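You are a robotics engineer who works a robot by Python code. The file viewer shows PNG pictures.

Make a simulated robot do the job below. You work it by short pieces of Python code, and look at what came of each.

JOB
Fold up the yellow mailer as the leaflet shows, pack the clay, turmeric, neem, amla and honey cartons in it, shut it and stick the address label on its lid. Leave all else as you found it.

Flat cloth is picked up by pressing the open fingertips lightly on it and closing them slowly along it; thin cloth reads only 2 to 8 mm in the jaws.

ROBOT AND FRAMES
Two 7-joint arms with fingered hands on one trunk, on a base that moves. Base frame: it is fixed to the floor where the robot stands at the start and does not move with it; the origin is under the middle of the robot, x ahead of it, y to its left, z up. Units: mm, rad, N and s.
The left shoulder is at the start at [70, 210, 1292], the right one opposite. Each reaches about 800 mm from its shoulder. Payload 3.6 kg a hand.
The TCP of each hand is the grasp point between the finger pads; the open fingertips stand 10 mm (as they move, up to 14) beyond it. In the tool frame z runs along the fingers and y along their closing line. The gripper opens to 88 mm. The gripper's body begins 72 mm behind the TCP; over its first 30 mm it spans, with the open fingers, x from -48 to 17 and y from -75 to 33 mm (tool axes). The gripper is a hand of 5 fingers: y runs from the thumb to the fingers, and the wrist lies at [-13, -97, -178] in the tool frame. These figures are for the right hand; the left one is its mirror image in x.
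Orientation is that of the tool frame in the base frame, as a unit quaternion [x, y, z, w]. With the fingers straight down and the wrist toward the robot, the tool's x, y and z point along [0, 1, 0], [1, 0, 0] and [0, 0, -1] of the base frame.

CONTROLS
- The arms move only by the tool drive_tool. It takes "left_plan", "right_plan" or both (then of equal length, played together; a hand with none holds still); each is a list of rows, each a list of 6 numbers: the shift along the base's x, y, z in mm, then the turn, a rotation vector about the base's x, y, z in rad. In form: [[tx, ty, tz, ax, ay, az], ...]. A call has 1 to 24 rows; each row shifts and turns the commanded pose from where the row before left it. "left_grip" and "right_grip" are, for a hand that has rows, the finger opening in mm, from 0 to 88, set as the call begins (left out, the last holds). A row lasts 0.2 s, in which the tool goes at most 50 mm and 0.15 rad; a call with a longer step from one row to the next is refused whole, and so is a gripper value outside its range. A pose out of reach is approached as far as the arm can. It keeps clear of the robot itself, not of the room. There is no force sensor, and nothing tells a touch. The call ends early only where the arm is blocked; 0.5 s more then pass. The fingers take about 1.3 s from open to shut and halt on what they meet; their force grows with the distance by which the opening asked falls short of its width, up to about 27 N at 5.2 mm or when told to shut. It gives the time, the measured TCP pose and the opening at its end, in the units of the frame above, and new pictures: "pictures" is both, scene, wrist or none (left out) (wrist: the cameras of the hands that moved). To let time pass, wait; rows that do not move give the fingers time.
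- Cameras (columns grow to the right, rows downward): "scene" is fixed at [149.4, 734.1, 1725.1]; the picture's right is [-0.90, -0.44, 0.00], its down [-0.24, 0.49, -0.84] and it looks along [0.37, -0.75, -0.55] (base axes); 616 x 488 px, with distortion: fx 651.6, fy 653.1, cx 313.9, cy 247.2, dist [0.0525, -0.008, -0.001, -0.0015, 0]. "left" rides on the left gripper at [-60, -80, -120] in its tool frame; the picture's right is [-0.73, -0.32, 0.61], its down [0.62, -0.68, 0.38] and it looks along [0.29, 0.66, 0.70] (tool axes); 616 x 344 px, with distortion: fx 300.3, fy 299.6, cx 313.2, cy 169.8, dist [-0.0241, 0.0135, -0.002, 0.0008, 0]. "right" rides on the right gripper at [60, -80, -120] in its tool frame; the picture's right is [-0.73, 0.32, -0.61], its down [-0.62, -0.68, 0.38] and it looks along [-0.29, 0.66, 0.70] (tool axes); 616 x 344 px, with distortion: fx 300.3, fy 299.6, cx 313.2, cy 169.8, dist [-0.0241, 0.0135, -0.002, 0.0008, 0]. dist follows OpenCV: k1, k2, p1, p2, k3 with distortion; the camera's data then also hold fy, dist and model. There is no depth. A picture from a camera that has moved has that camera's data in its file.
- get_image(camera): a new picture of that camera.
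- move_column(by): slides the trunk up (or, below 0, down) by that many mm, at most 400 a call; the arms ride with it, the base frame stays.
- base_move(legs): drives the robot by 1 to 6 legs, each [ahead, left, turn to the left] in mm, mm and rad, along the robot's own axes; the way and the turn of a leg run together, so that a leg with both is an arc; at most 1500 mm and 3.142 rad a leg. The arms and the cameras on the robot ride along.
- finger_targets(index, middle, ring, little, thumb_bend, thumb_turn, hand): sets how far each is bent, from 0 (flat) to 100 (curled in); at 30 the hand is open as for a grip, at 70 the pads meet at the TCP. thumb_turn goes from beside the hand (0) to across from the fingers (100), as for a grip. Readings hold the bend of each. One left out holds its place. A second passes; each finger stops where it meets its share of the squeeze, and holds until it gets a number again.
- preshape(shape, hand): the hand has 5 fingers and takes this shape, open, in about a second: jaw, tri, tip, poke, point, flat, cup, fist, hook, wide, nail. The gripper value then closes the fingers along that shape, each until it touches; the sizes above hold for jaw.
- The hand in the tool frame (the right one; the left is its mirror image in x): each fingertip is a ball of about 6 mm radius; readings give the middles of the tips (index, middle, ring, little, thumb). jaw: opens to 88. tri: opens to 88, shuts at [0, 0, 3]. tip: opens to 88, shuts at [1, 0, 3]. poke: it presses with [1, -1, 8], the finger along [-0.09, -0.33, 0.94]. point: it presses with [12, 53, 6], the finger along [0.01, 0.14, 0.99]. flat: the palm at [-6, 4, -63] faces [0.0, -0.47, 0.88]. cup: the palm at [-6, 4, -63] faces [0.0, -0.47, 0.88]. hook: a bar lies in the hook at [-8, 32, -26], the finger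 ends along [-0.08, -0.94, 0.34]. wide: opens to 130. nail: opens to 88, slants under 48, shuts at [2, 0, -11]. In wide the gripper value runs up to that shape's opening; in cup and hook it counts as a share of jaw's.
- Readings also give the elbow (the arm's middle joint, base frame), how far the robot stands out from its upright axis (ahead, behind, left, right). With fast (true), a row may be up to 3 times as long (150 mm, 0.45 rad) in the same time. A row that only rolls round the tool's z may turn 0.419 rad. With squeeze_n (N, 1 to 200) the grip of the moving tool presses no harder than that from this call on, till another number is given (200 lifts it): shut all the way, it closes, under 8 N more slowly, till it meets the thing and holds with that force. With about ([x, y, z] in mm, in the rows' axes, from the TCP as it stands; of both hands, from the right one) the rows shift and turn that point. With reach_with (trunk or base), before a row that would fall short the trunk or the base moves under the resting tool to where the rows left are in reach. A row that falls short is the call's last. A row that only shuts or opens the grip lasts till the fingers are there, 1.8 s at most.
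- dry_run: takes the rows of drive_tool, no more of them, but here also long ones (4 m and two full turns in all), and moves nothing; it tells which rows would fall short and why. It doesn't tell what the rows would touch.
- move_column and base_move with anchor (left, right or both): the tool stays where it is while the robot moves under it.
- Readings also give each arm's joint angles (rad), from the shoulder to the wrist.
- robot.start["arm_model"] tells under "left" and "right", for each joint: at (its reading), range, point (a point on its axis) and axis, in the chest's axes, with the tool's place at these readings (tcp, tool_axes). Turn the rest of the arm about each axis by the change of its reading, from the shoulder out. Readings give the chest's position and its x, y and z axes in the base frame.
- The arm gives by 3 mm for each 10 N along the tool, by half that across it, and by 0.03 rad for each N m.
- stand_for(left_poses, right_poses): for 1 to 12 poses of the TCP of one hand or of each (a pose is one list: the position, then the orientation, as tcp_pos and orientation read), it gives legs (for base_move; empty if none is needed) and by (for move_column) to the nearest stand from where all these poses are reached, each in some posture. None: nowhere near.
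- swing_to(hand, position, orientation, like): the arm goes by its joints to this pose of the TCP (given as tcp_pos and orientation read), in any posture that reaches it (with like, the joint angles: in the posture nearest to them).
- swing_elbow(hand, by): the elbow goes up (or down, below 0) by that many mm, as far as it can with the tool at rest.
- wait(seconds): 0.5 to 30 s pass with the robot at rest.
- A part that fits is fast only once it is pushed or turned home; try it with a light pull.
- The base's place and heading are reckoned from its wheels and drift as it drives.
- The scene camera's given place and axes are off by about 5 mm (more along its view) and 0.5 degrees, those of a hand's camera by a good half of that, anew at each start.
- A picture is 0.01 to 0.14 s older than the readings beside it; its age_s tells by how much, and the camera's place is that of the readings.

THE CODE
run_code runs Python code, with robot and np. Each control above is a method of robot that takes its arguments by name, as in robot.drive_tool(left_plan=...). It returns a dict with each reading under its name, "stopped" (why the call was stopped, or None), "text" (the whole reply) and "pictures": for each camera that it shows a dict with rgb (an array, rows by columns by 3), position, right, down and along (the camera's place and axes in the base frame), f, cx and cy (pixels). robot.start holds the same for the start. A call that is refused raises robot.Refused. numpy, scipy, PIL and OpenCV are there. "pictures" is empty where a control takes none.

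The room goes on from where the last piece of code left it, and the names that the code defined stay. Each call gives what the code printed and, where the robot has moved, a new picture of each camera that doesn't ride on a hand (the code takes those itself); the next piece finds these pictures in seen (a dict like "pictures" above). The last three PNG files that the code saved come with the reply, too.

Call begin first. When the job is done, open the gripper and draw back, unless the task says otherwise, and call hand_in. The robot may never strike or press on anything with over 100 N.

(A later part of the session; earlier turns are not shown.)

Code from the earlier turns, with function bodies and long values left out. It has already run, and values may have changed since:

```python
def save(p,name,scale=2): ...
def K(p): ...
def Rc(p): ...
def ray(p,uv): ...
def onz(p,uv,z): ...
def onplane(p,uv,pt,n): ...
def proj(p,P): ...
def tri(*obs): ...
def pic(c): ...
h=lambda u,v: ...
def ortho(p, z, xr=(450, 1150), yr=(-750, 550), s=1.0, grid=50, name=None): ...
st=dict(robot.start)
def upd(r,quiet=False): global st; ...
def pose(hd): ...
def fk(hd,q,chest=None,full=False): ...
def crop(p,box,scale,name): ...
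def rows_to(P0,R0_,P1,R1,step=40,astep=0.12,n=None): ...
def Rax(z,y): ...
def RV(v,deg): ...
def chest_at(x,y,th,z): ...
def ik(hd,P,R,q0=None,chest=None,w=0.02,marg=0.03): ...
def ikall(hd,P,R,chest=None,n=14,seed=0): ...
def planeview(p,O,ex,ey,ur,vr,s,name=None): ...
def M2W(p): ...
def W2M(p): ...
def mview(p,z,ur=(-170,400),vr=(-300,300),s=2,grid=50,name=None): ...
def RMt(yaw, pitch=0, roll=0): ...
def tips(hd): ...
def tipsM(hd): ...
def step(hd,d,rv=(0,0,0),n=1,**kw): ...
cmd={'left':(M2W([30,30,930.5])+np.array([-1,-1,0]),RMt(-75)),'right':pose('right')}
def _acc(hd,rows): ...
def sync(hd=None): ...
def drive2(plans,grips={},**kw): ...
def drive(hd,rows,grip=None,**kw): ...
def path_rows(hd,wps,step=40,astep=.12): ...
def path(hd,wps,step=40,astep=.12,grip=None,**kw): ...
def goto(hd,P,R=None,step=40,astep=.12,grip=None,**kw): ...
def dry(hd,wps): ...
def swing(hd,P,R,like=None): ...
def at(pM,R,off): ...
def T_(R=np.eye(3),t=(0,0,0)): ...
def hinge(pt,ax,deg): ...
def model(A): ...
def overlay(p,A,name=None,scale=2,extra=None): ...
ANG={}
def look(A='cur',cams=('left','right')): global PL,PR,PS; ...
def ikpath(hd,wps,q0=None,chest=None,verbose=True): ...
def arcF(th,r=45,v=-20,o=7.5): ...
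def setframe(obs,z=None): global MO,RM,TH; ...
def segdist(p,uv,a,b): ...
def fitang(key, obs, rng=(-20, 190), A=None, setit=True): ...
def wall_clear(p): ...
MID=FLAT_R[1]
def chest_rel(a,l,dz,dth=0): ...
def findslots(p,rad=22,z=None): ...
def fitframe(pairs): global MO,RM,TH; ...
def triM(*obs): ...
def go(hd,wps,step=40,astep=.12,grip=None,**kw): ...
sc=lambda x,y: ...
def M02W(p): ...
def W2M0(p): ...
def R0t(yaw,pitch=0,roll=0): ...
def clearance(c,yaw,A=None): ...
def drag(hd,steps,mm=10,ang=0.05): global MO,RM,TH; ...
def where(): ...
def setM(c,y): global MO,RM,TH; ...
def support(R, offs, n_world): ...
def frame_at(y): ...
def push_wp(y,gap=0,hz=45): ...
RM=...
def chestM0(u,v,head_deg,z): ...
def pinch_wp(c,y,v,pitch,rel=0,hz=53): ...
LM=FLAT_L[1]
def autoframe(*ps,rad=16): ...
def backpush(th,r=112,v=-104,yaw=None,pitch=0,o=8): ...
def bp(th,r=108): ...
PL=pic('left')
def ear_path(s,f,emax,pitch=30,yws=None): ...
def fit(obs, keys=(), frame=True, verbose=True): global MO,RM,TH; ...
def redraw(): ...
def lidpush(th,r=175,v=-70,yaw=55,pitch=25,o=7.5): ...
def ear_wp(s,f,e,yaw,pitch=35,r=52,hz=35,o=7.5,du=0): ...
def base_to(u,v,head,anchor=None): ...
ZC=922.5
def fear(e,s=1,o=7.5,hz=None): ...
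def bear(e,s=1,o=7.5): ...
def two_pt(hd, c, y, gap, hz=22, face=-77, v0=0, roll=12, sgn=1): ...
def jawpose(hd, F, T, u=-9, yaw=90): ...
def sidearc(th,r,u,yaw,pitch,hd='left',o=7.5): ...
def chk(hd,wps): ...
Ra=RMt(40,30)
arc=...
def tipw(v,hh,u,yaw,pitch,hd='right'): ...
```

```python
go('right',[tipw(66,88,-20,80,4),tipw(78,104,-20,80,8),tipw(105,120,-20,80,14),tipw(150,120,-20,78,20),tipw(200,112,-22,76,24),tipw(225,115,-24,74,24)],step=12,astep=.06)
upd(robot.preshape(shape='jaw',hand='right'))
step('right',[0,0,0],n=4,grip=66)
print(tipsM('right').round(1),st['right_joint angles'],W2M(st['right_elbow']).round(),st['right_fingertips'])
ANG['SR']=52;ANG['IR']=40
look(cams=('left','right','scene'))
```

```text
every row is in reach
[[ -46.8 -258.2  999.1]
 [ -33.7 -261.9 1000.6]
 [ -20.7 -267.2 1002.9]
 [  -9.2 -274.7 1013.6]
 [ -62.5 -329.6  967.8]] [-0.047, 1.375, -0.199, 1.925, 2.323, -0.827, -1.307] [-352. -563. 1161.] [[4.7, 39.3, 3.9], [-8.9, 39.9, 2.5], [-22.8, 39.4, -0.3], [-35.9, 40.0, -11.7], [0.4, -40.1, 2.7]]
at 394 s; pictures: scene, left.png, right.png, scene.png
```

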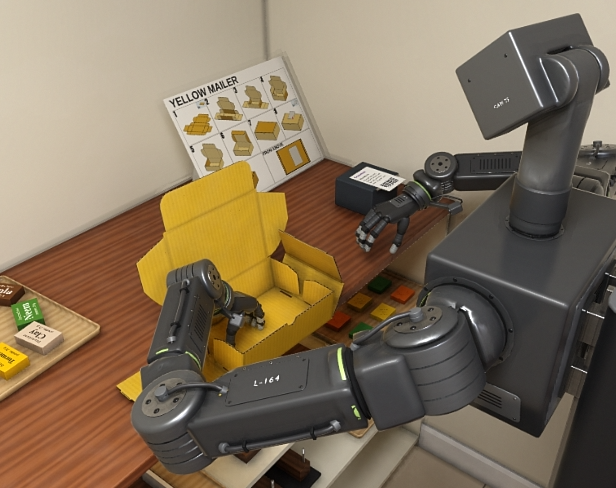

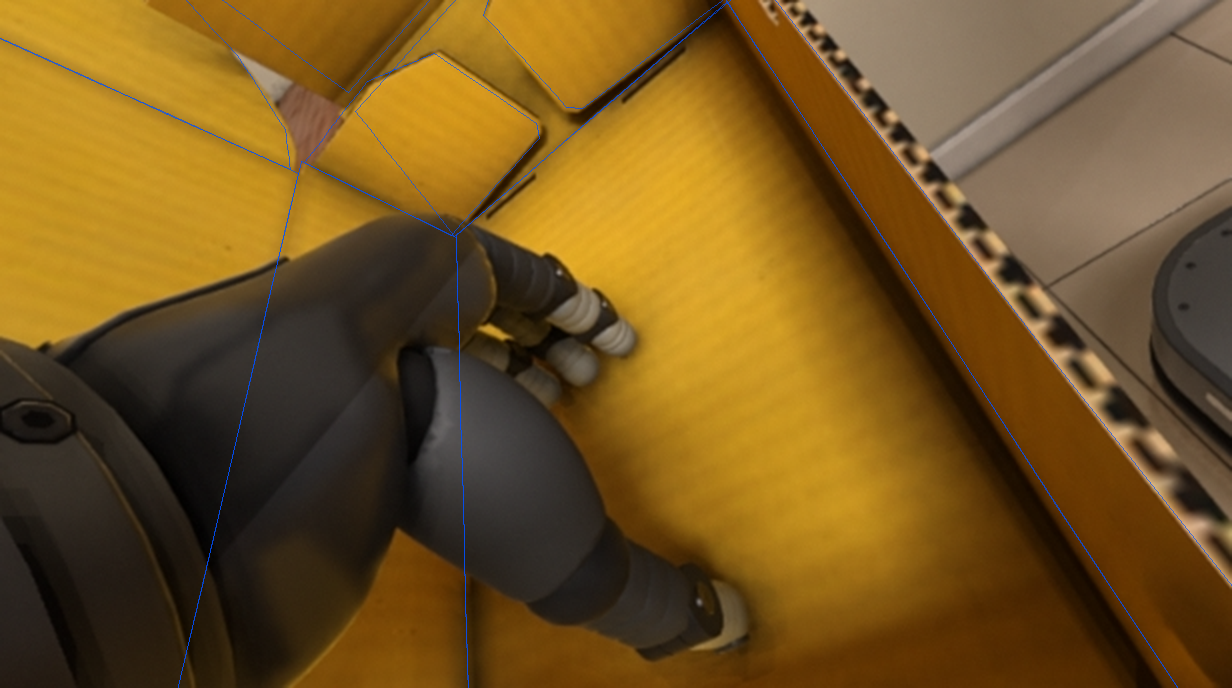

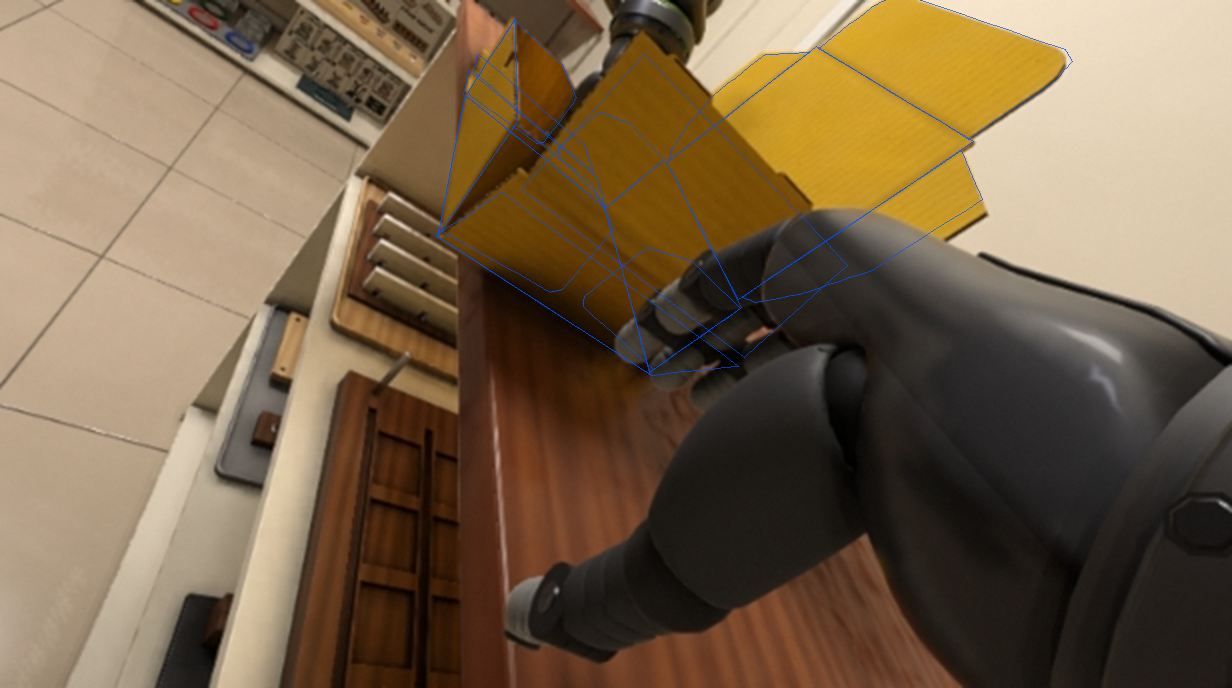

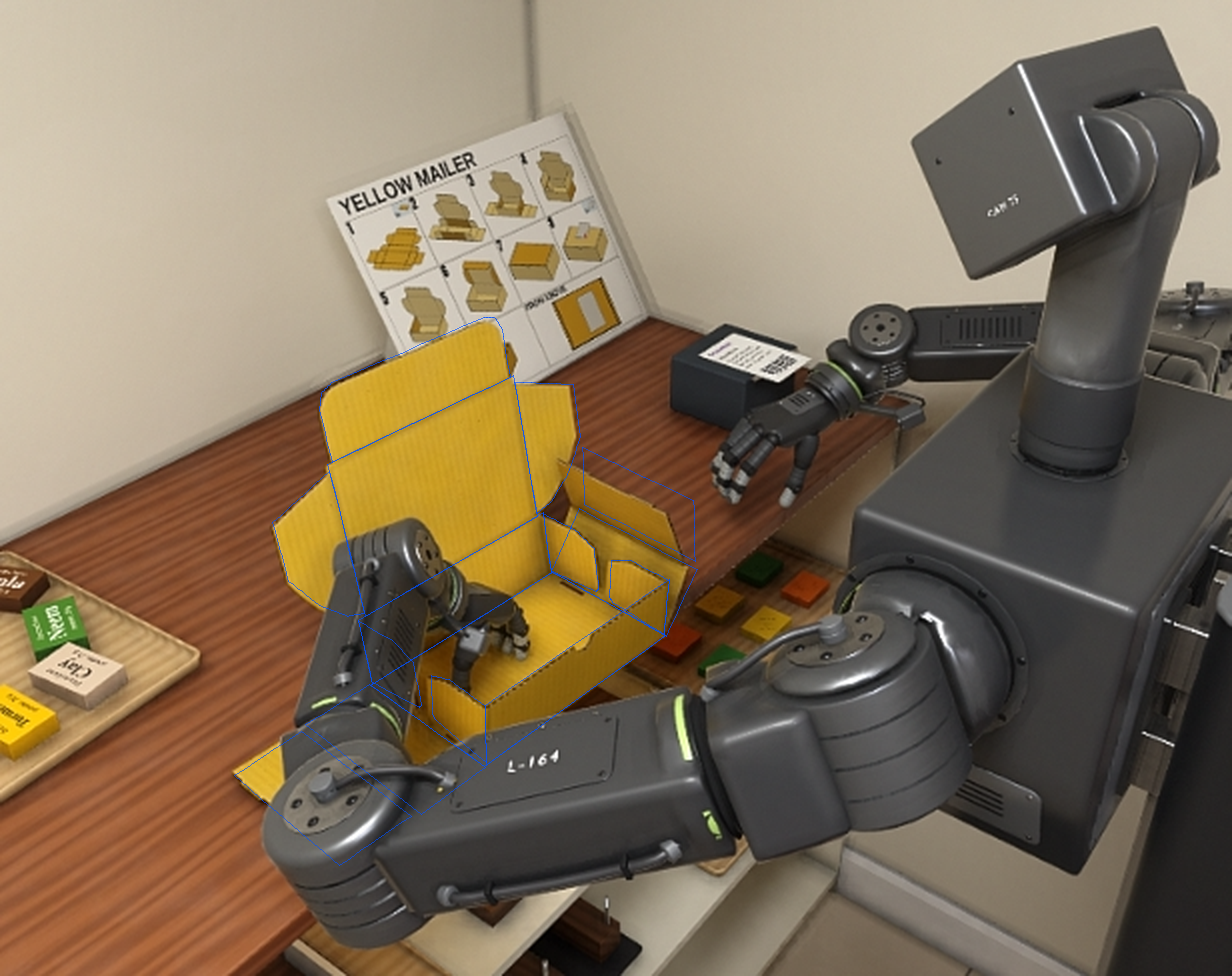

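```python
F1=[(168,108),(140,111),(115,114),(90,108),(72,93),(63,81)]
wps=[jawpose('right',F,(F[0]+64.5,F[1]-45))[0] for F in F1]
chk('right',wps[:1])
go('right',wps[:1],step=25,astep=.08)
go('right',wps[1:],step=9,astep=.06)
print(tipsM('right').round(1),st['right_joint angles'],W2M(st['right_elbow']).round())
ANG['SR']=88;ANG['IR']=88
look(cams=('left','right','scene'))
```

```text
[ 0.51  0.93 -0.49  1.66  2.19 -1.19 -1.27] 0.0 0.0 elb [-268. -489. 1073.] wr [   4. -383. 1100.] wall 223 306
every row is in reach
every row is in reach
[[ -12.   -63.6 1001.9]
 [   0.9  -63.9 1003.6]
 [  15.5  -66.  1005.5]
 [  28.6  -72.  1015.2]
 [  -7.8 -129.5  957.6]] [0.562, 0.719, -0.634, 1.705, 1.955, -1.019, -1.129] [-242. -439. 1036.]
at 400 s; pictures: scene, left.png, right.png, scene.png
```

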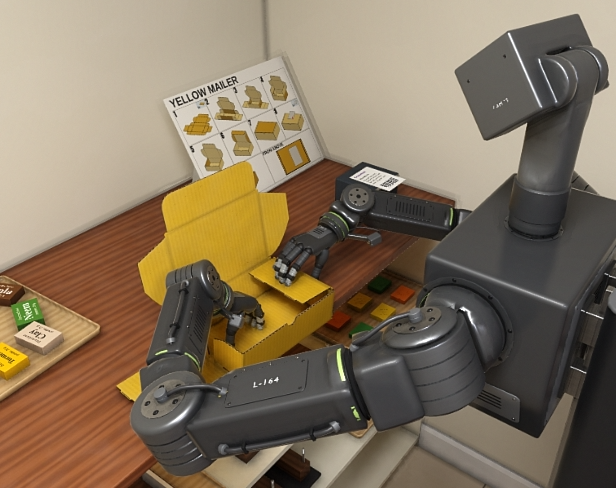

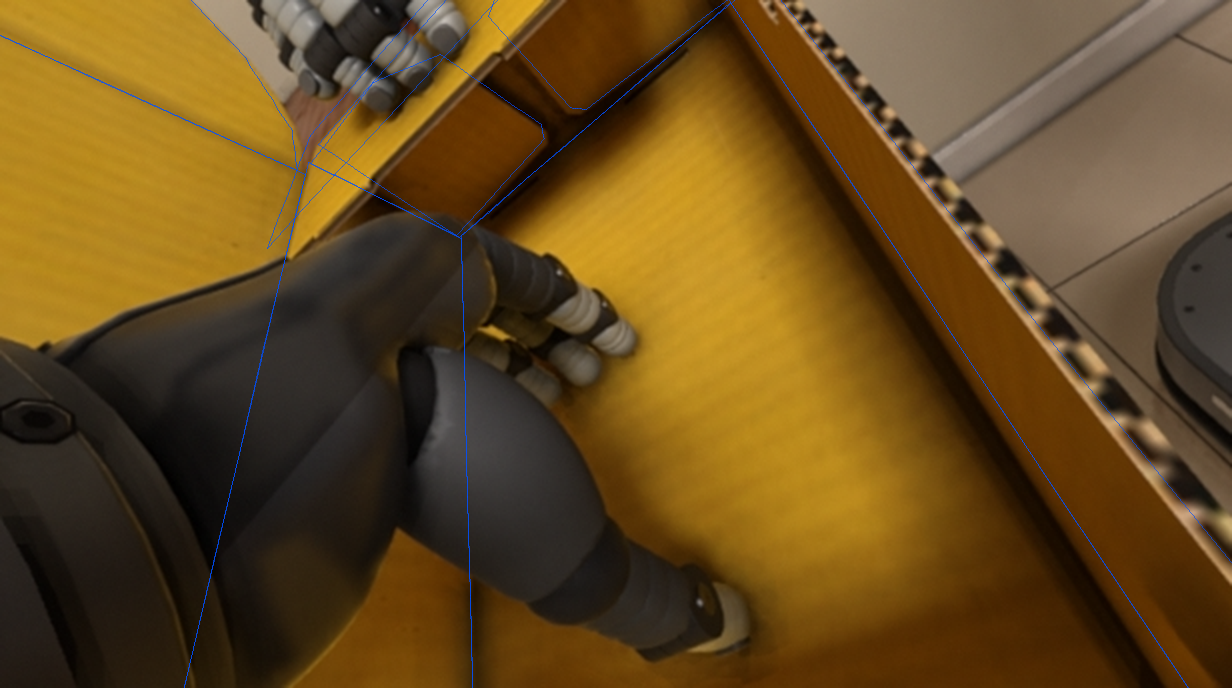

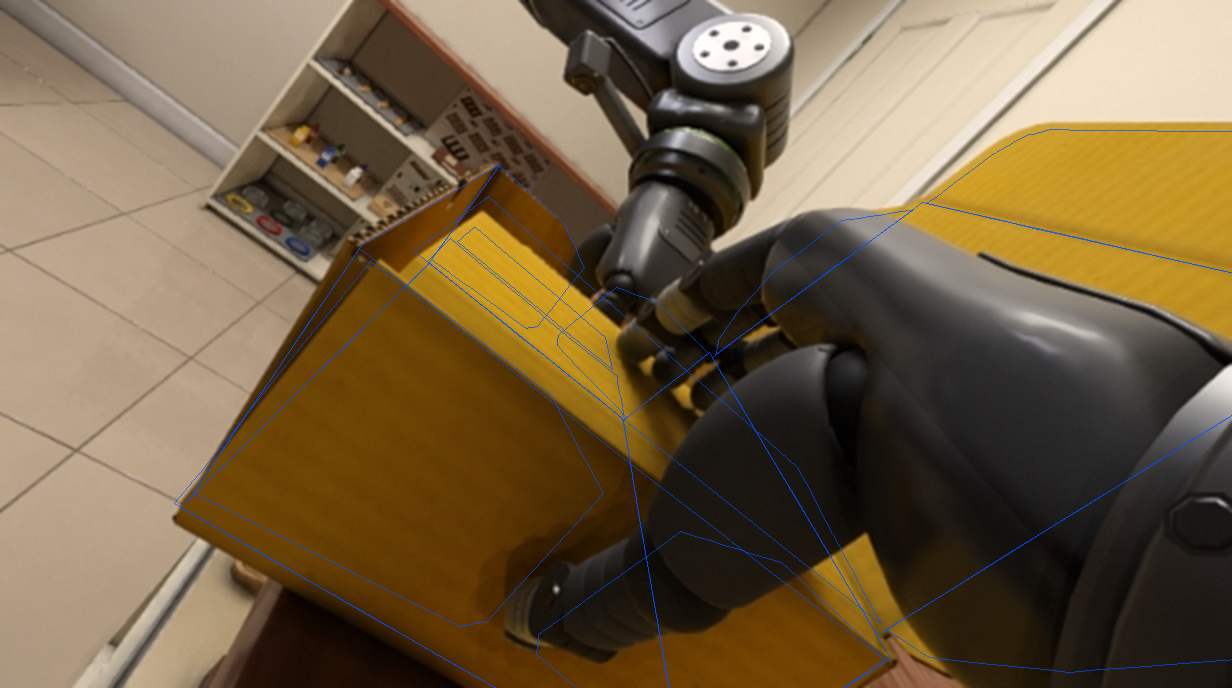

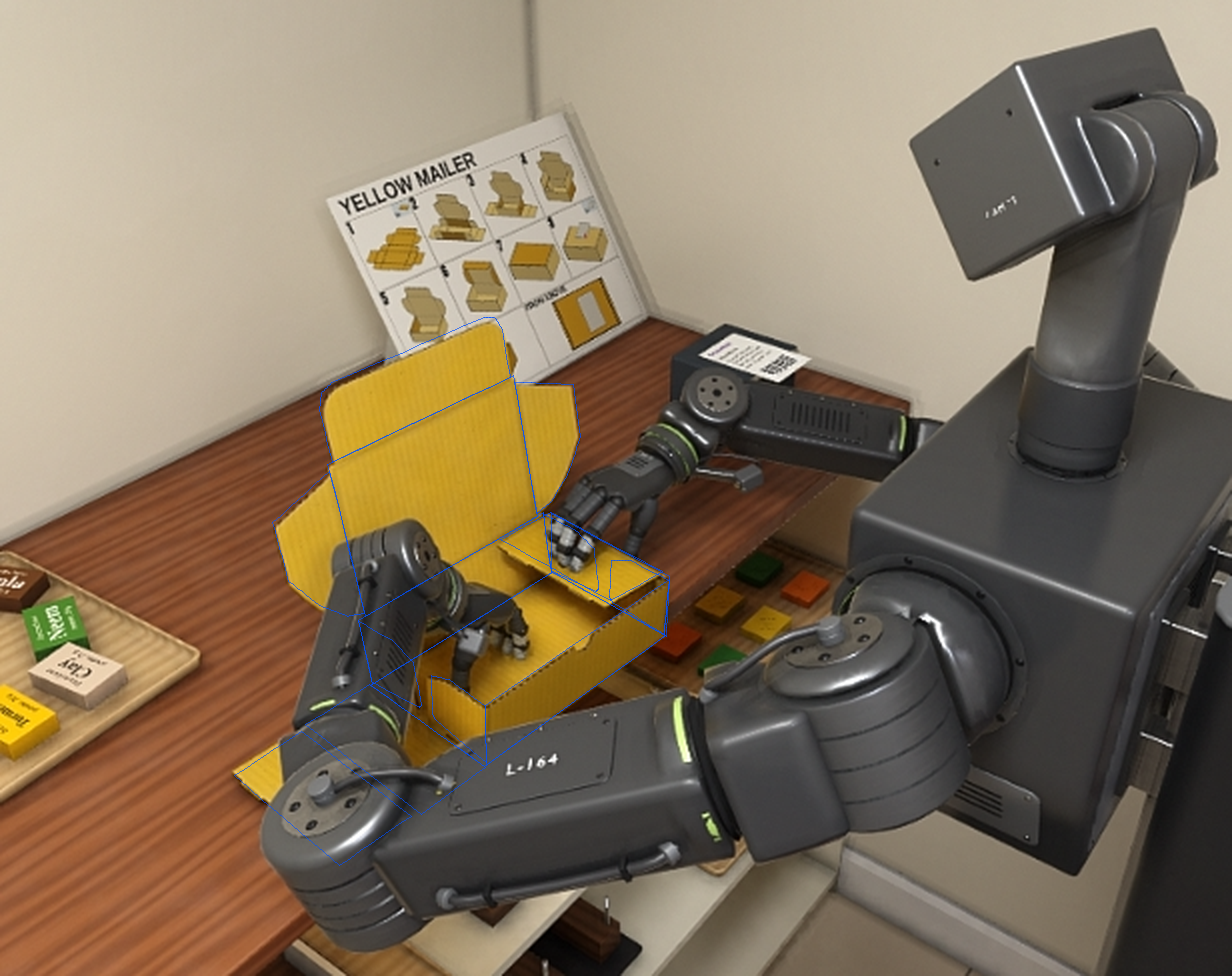

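```python
KF=np.array([(63,81,129,36),(63.3,61.6,129,34),(69.4,45.8,129,32),(80.5,33.2,129,30),(91.4,27,129,27),(103.5,24,129,24)],float)
def kf(s):
    k=np.array([np.interp(s,np.arange(len(KF)),KF[:,i]) for i in range(4)]);return k[:2],k[2:]
def roll(hd,ss,u=-9):
    for s in ss:
        F,T=kf(s);w,g=jawpose(hd,F,T,u)
        path(hd,[w],step=6,astep=.07,grip=float(max(g-1.5,0)))
        t=tipsM(hd);print(s,round(g-1.5,1),st[hd+'_grip_width'],'mid',(t[1]-[0,0,ZC]).round(1),'th',(t[4]-[0,0,ZC]).round(1))
roll('right',[0.5,1,1.5,2,2.4])
ANG['SR']=89;ANG['IR']=140
look(cams=('left','right','scene'))
```

```text
0.5 61.7 63.3 mid [ -0.2 -64.1  71.5] th [  -8.8 -130.    34.5]
1 57.8 60.5 mid [  1.9 -63.6  61. ] th [  -8.2 -130.2   32.9]
1.5 52.5 55.3 mid [  0.9 -67.9  53.8] th [  -7.3 -129.7   33.2]
2 47.7 48.6 mid [ -1.2 -72.1  44.8] th [  -9.9 -132.7   31. ]
2.4 42.5 41.7 mid [  0.9 -75.8  40.8] th [  -8.  -127.7   32.4]
at 405 s; pictures: scene, left.png, right.png, scene.png
```

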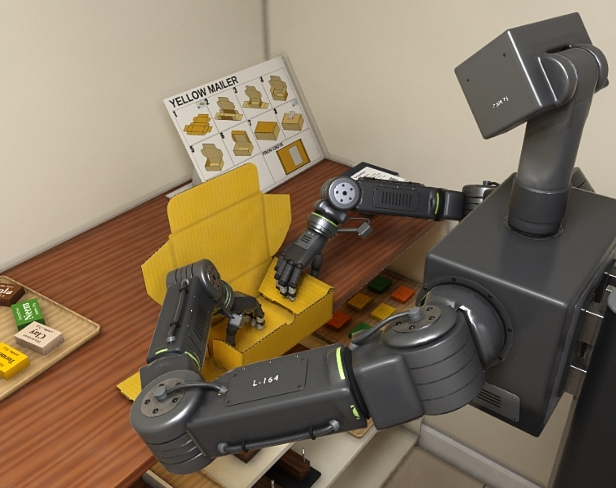

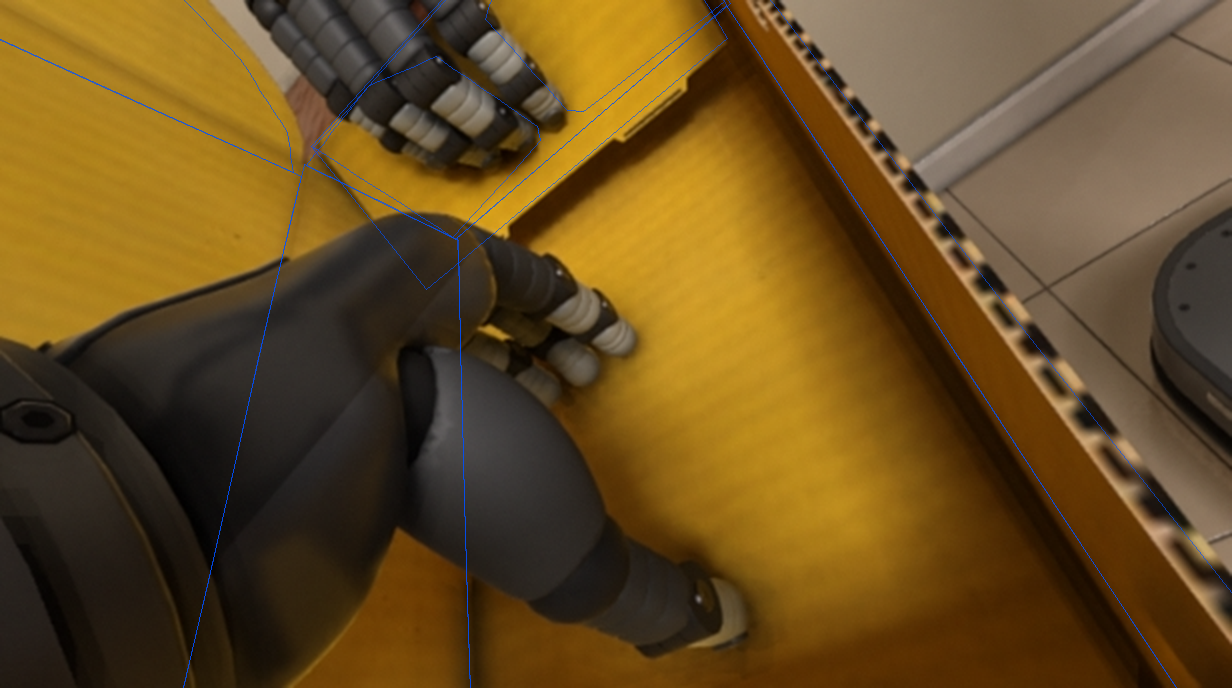

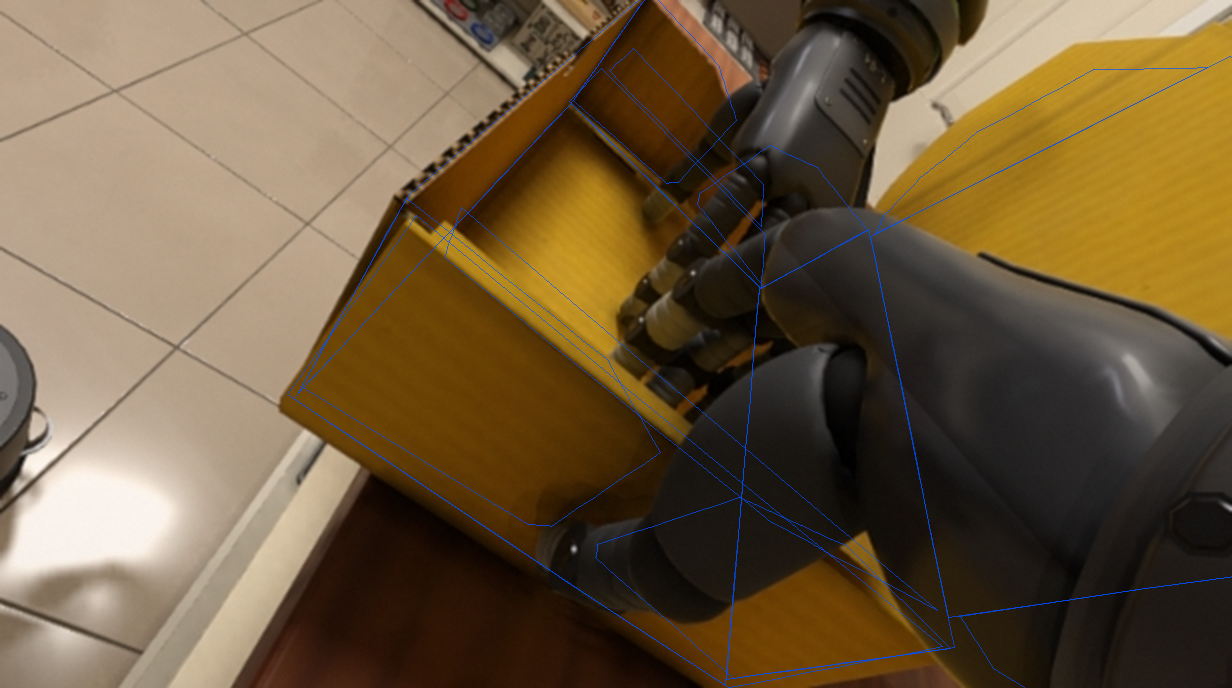

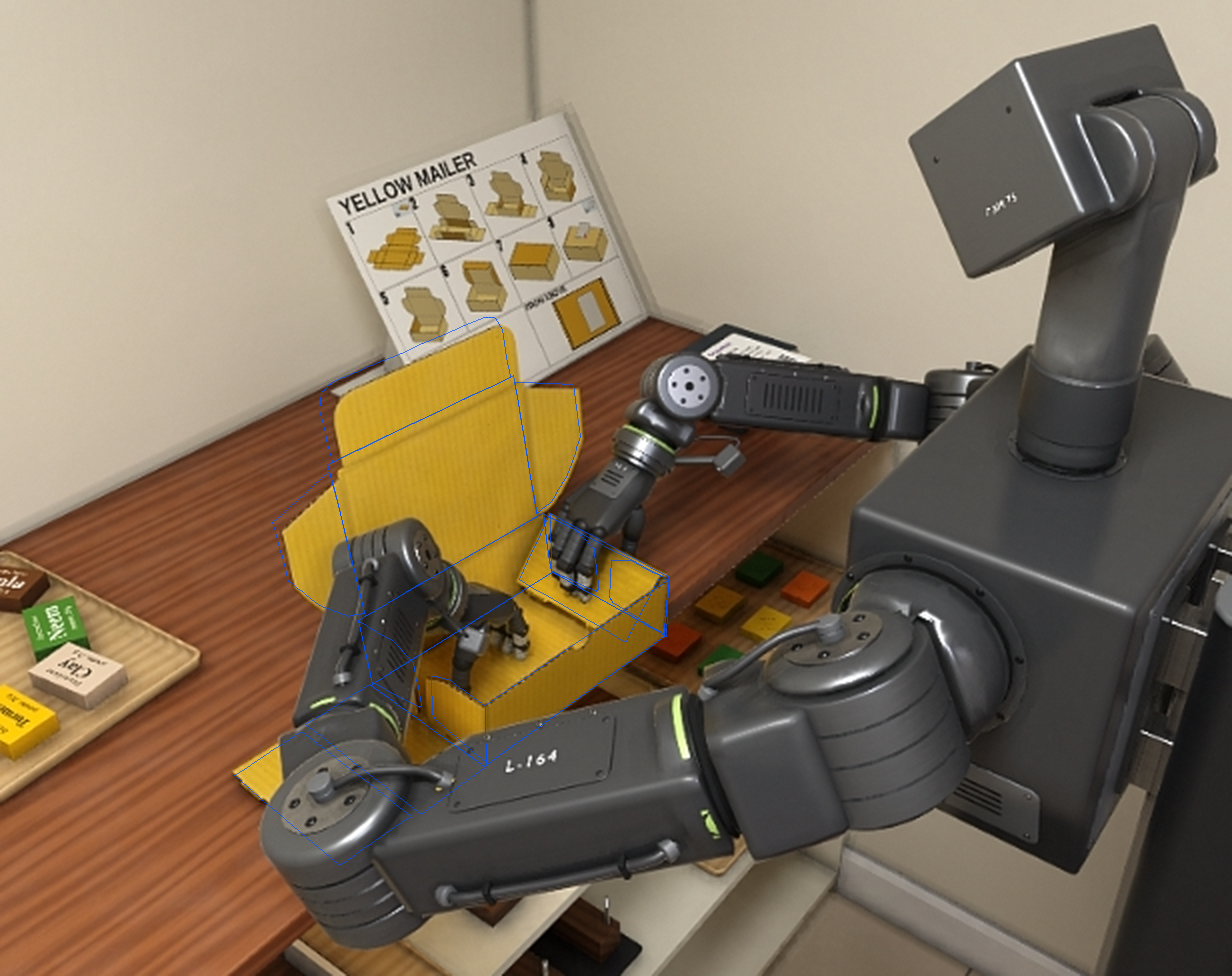

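```python
ANG['B']=87;ANG['F']=87
roll('right',[2.8,3.2,3.6,4.0,4.4])
ANG['SR']=90;ANG['IR']=170
look(cams=('left','right'));crop(PL,(140,0,400,150),5,'c1.png')
```

```text
2.8 37.5 37.1 mid [  2.  -79.4  35.3] th [  -7.2 -130.2   30.3]
3.2 32.9 30.8 mid [  1.2 -85.3  31.7] th [  -8.6 -125.5   30.4]
3.6 28.5 27.2 mid [  0.8 -89.7  29.4] th [  -8.3 -126.4   29.8]
4.0 24.1 24.3 mid [  2.3 -93.9  28.5] th [  -8.1 -125.1   29.7]
4.4 19.3 20.9 mid [  2.2 -93.9  28.5] th [  -7.9 -125.3   29.1]
at 409 s; pictures: scene, left.png, right.png, c1.png
```

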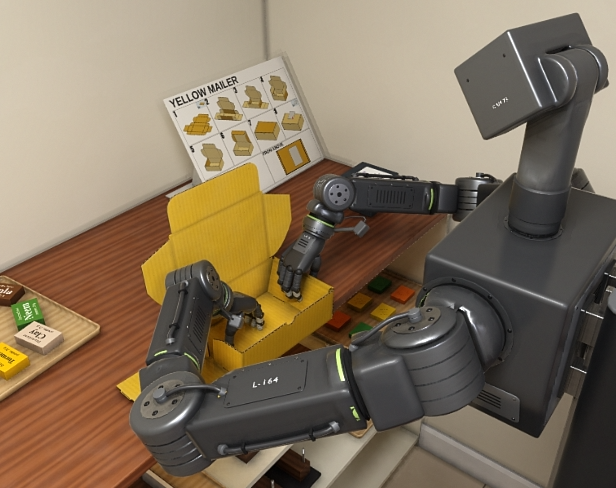

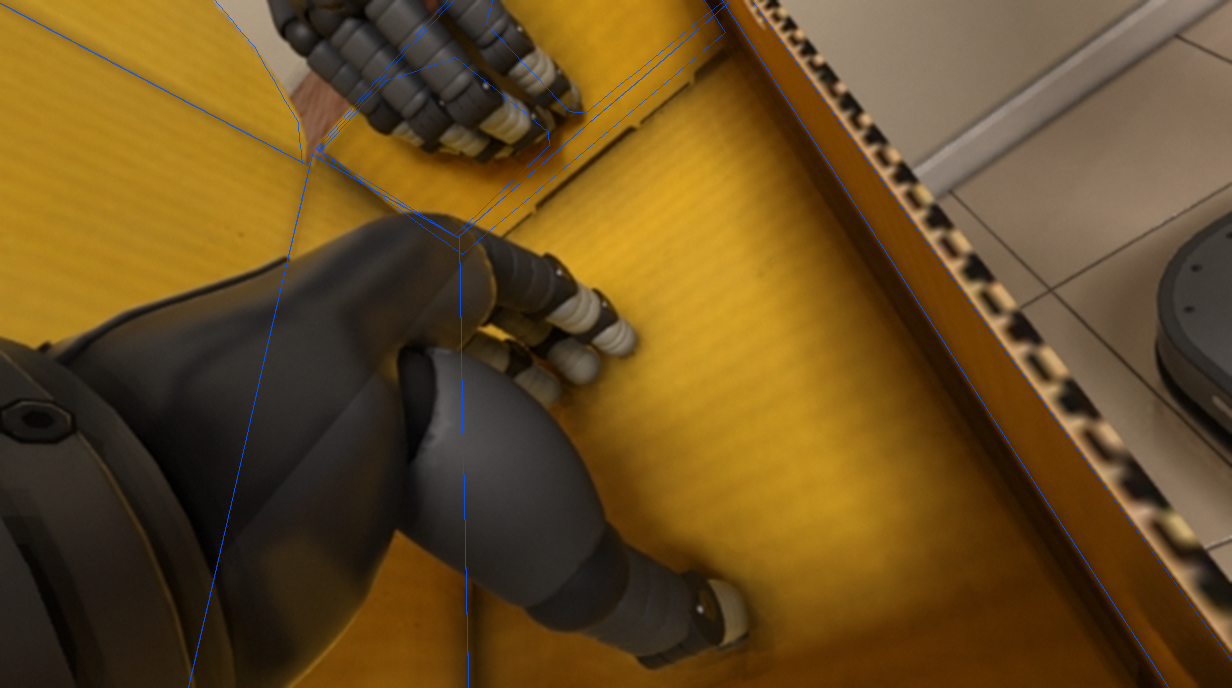

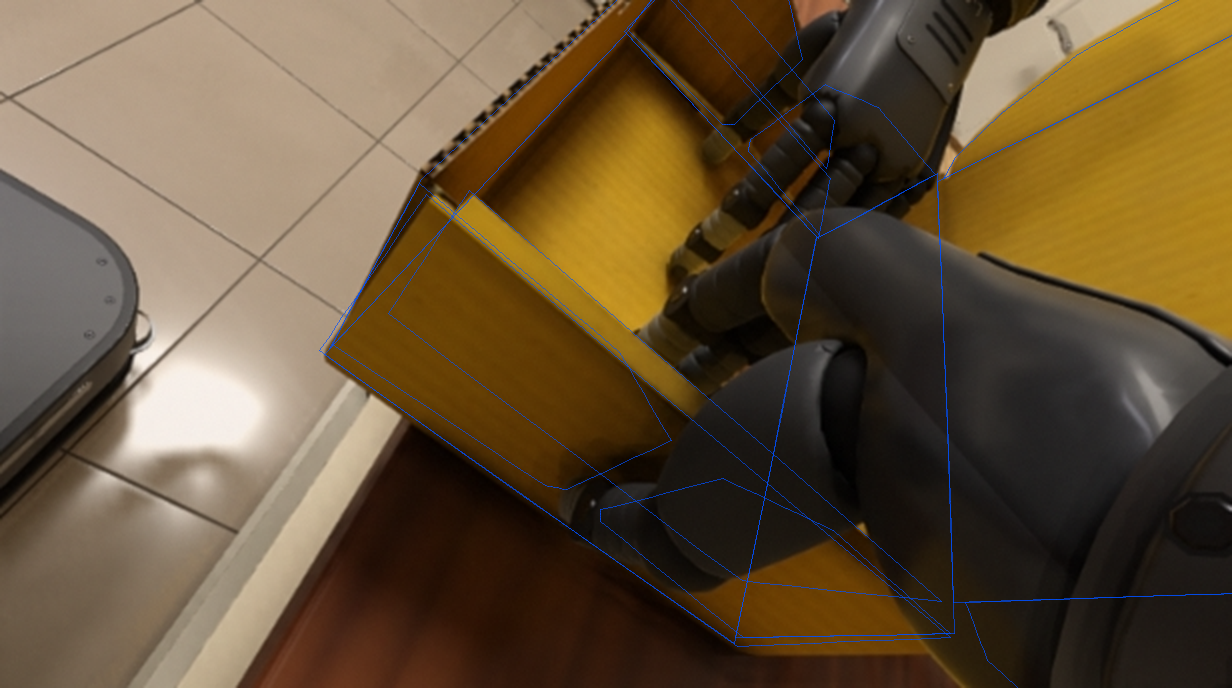

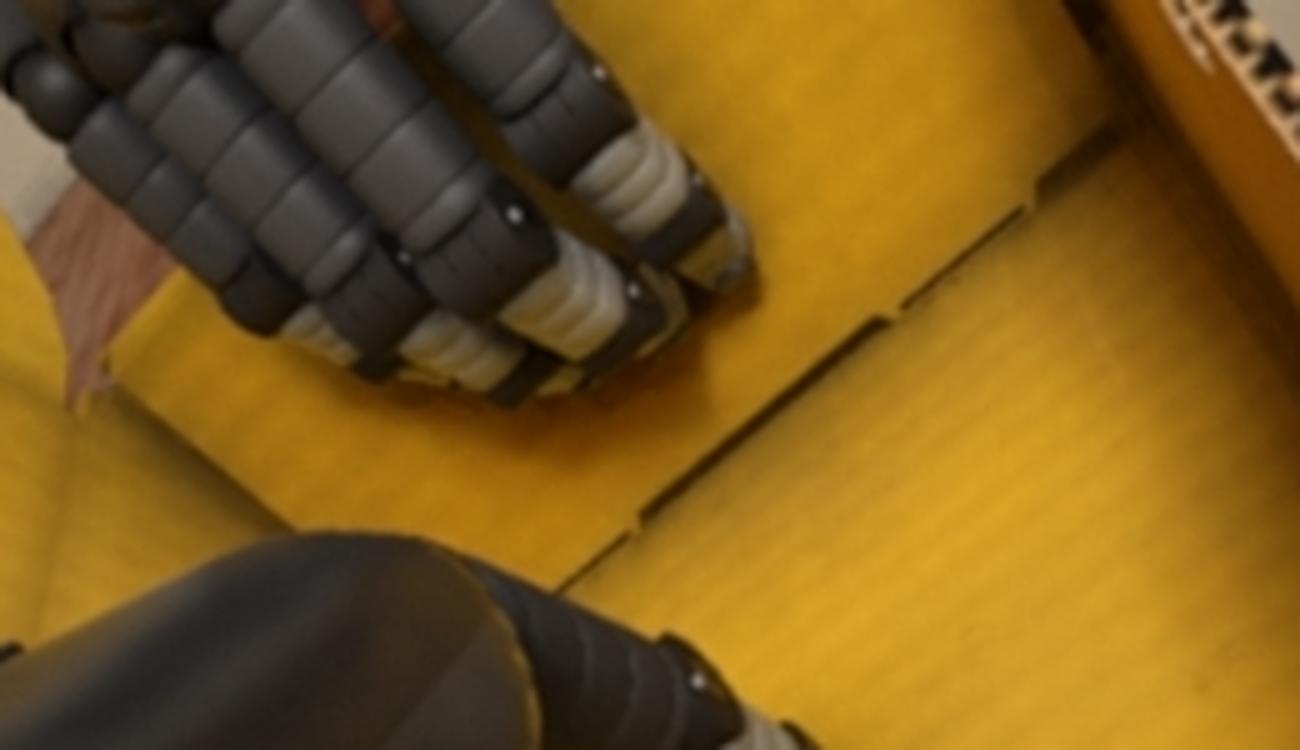

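```python
roll('right',[4.8,5.0])
look(cams=('left',));crop(PL,(140,0,400,150),5,'c1.png')
```

```text
right off cmd by (M) [-0.7  3.7  3.5] 0.01
4.8 14.4 19.2 mid [  0.4 -93.1  27.4] th [  -9.4 -122.1   28.1]
right off cmd by (M) [-0.6  4.6  4.1] 0.012
5.0 12.0 18.6 mid [  0.5 -93.3  27.4] th [  -9.4 -123.    29. ]
at 410 s; pictures: scene, left.png, c1.png
```

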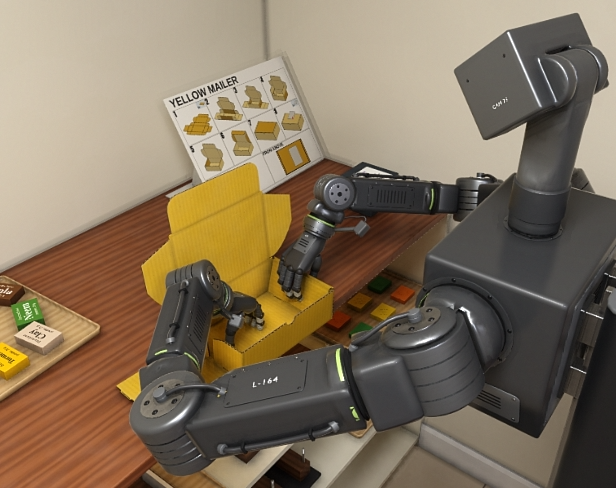

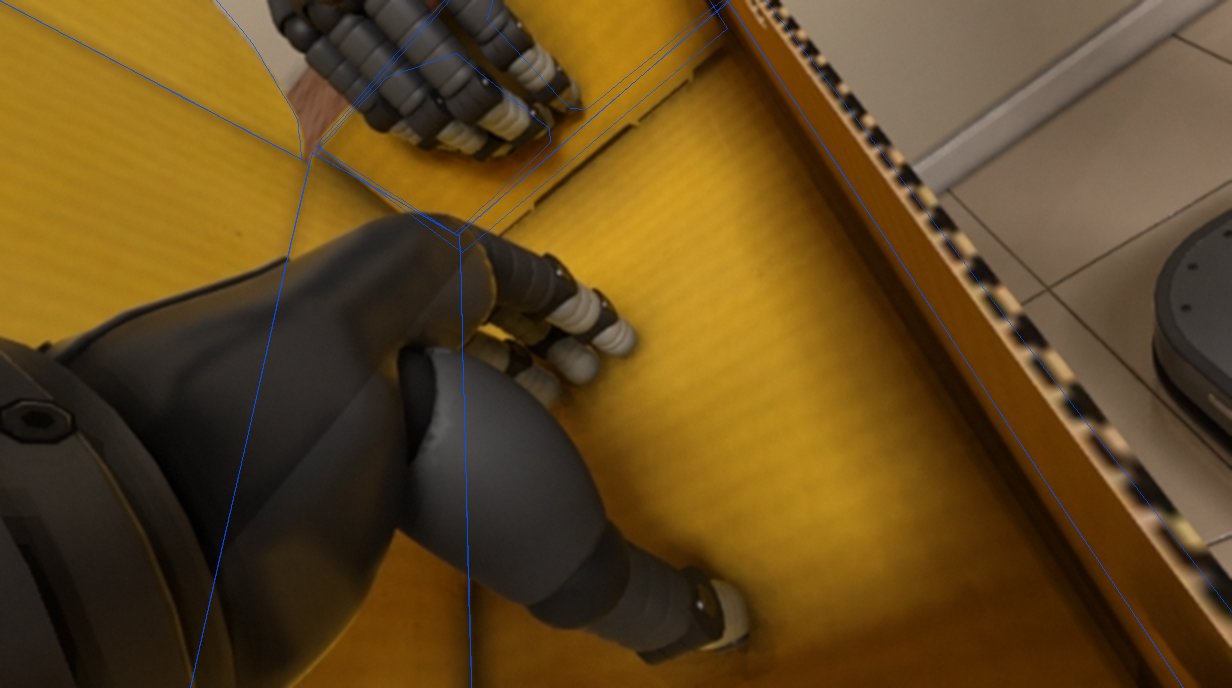

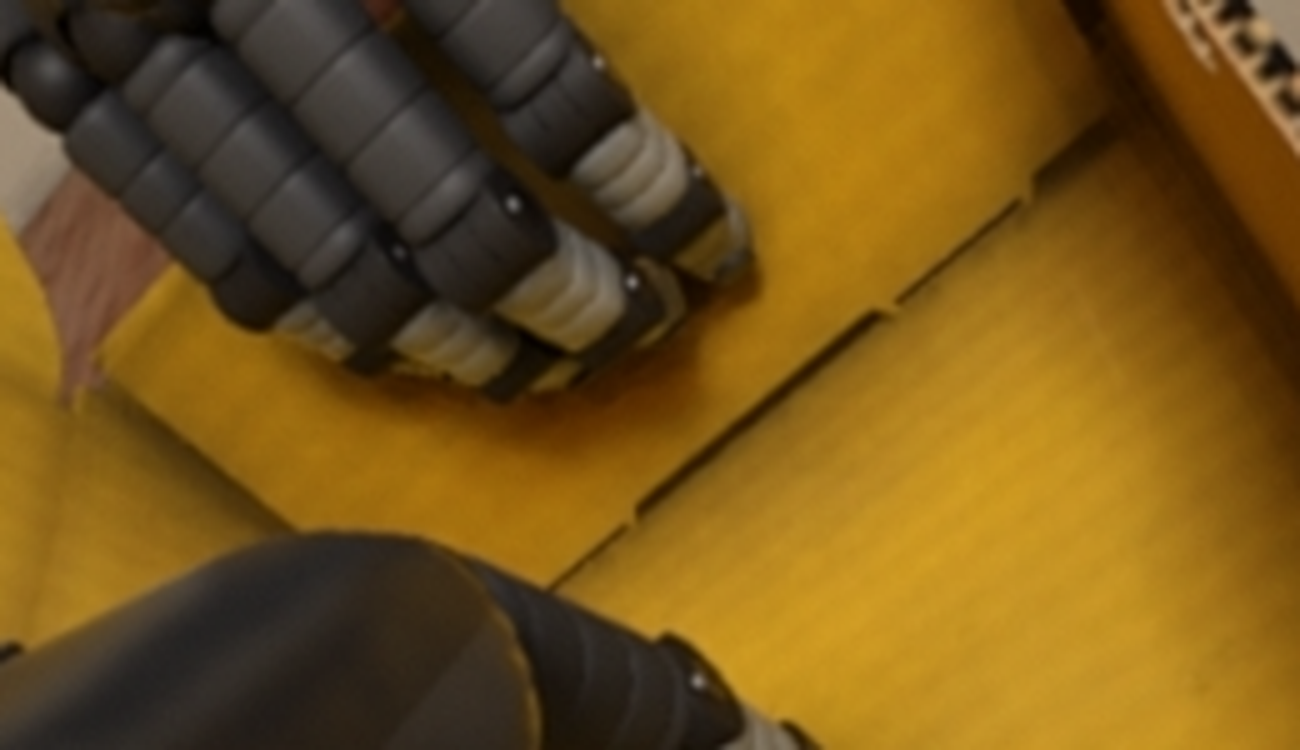

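```python
def rep(hd='right'):
    t=tipsM(hd);print(st[hd+'_grip_width'],'idx',(t[0]-[0,0,ZC]).round(1),'mid',(t[1]-[0,0,ZC]).round(1),'th',(t[4]-[0,0,ZC]).round(1),'off',(RM.T@(pose(hd)[0]-cmd[hd][0])).round(1))
for k in range(3):
    step('right',[0,0,3],n=2);rep()
look(cams=('left','right'));crop(PL,(140,0,400,150),5,'c1.png')
```

```text
16.8 idx [ -11.  -100.6   25.8] mid [  1.  -99.9  27. ] th [  -8.2 -123.2   28.7] off [1.1 1.3 0.2]
15.7 idx [ -14.4 -101.8   26.8] mid [  -0.1 -102.8   28.5] th [  -9.4 -124.1   30. ] off [-0.1  0.3 -1.6]
13.9 idx [ -14.8 -101.2   28.7] mid [  -1.1 -100.8   29.1] th [  -9.2 -125.5   29.8] off [-0.4  0.8 -2.6]
at 413 s; pictures: scene, left.png, right.png, c1.png
```

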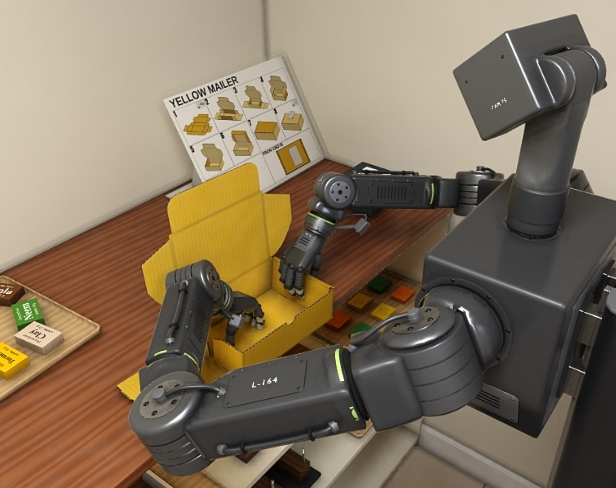

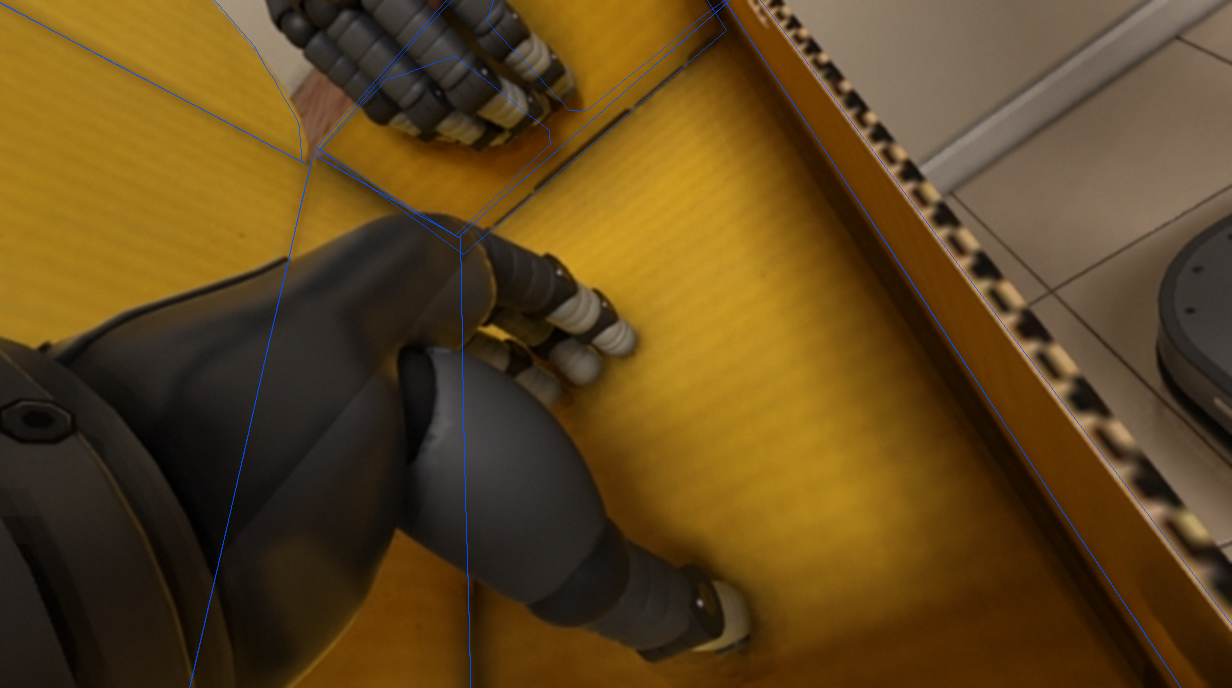

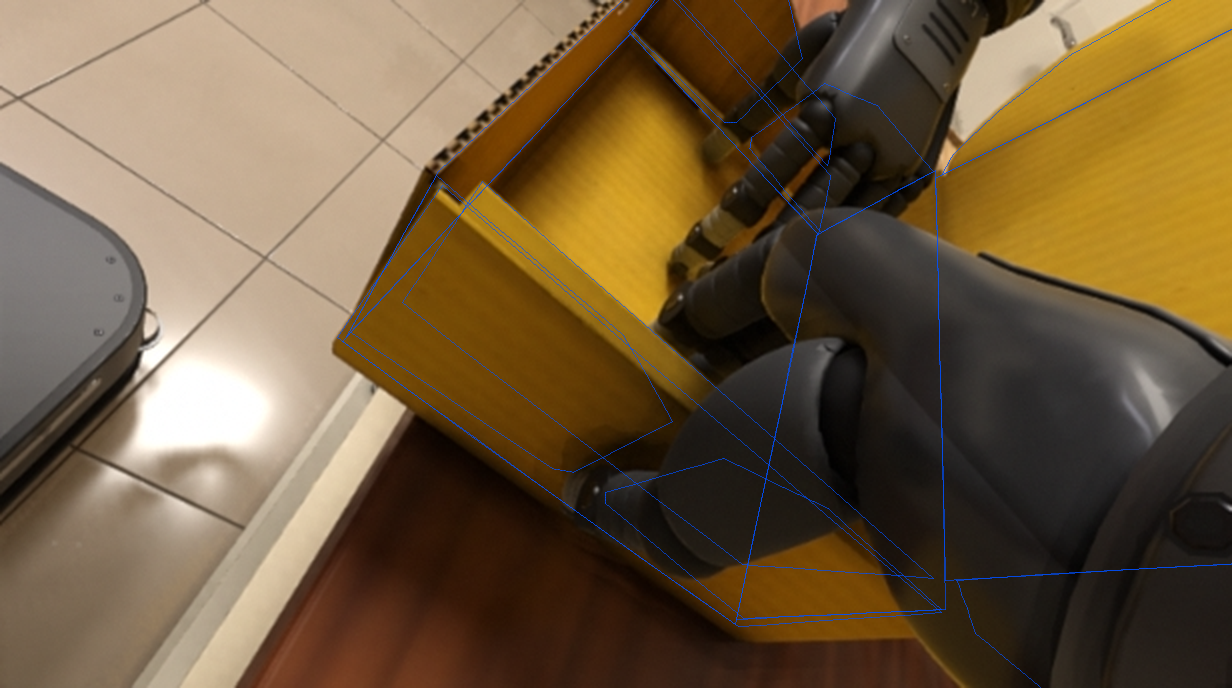

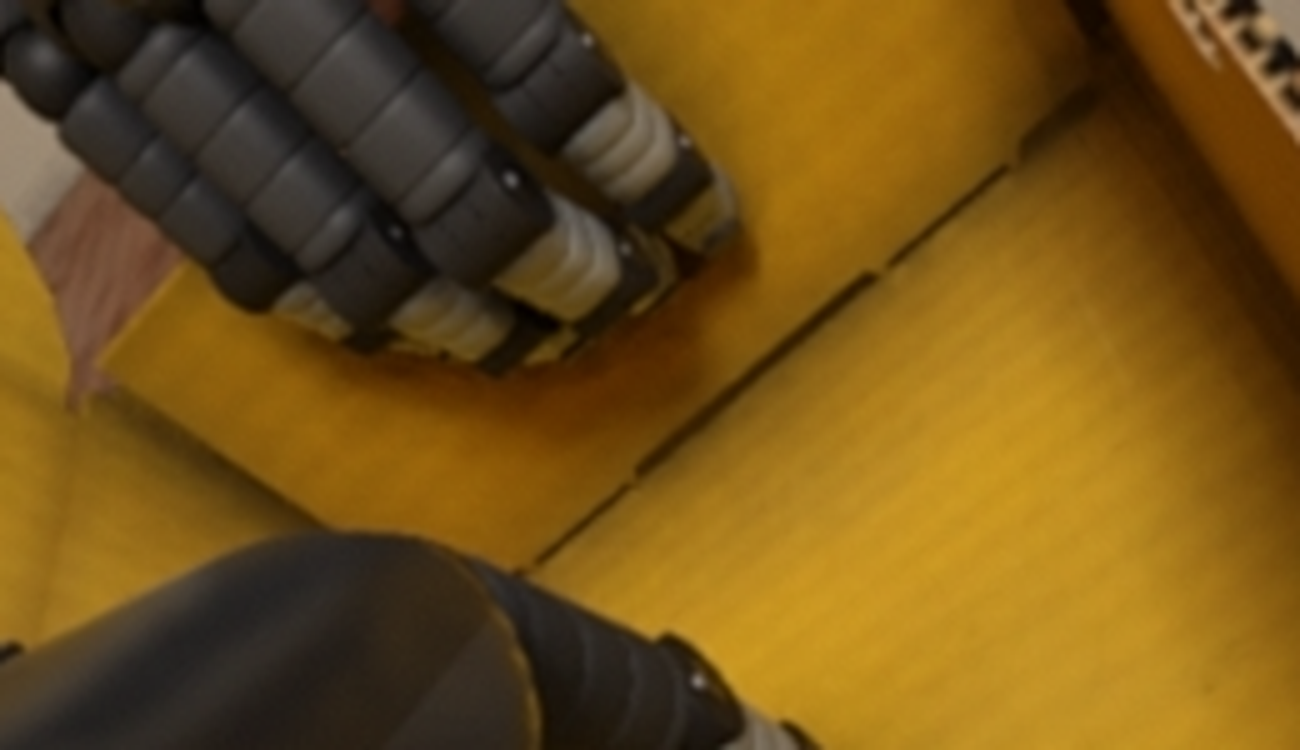

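```python
step('right',RM@np.array([0,-1.5,0]),n=3,grip=7);rep()
step('right',RM@np.array([0,-1,0]),n=3,grip=2);rep()
look(cams=('left','right'));crop(PL,(140,0,400,150),5,'c1.png')
```

```text
9.3 idx [ -15.3 -106.4   30.8] mid [  -0.1 -105.2   31.2] th [ -10.  -122.8   31.7] off [-0.1  1.3 -1.7]
7.7 idx [ -12.2 -108.1   31. ] mid [  -0.5 -108.7   31.4] th [  -9.4 -124.2   32.9] off [-0.8  0.2 -0.9]
at 416 s; pictures: scene, left.png, right.png, c1.png
```

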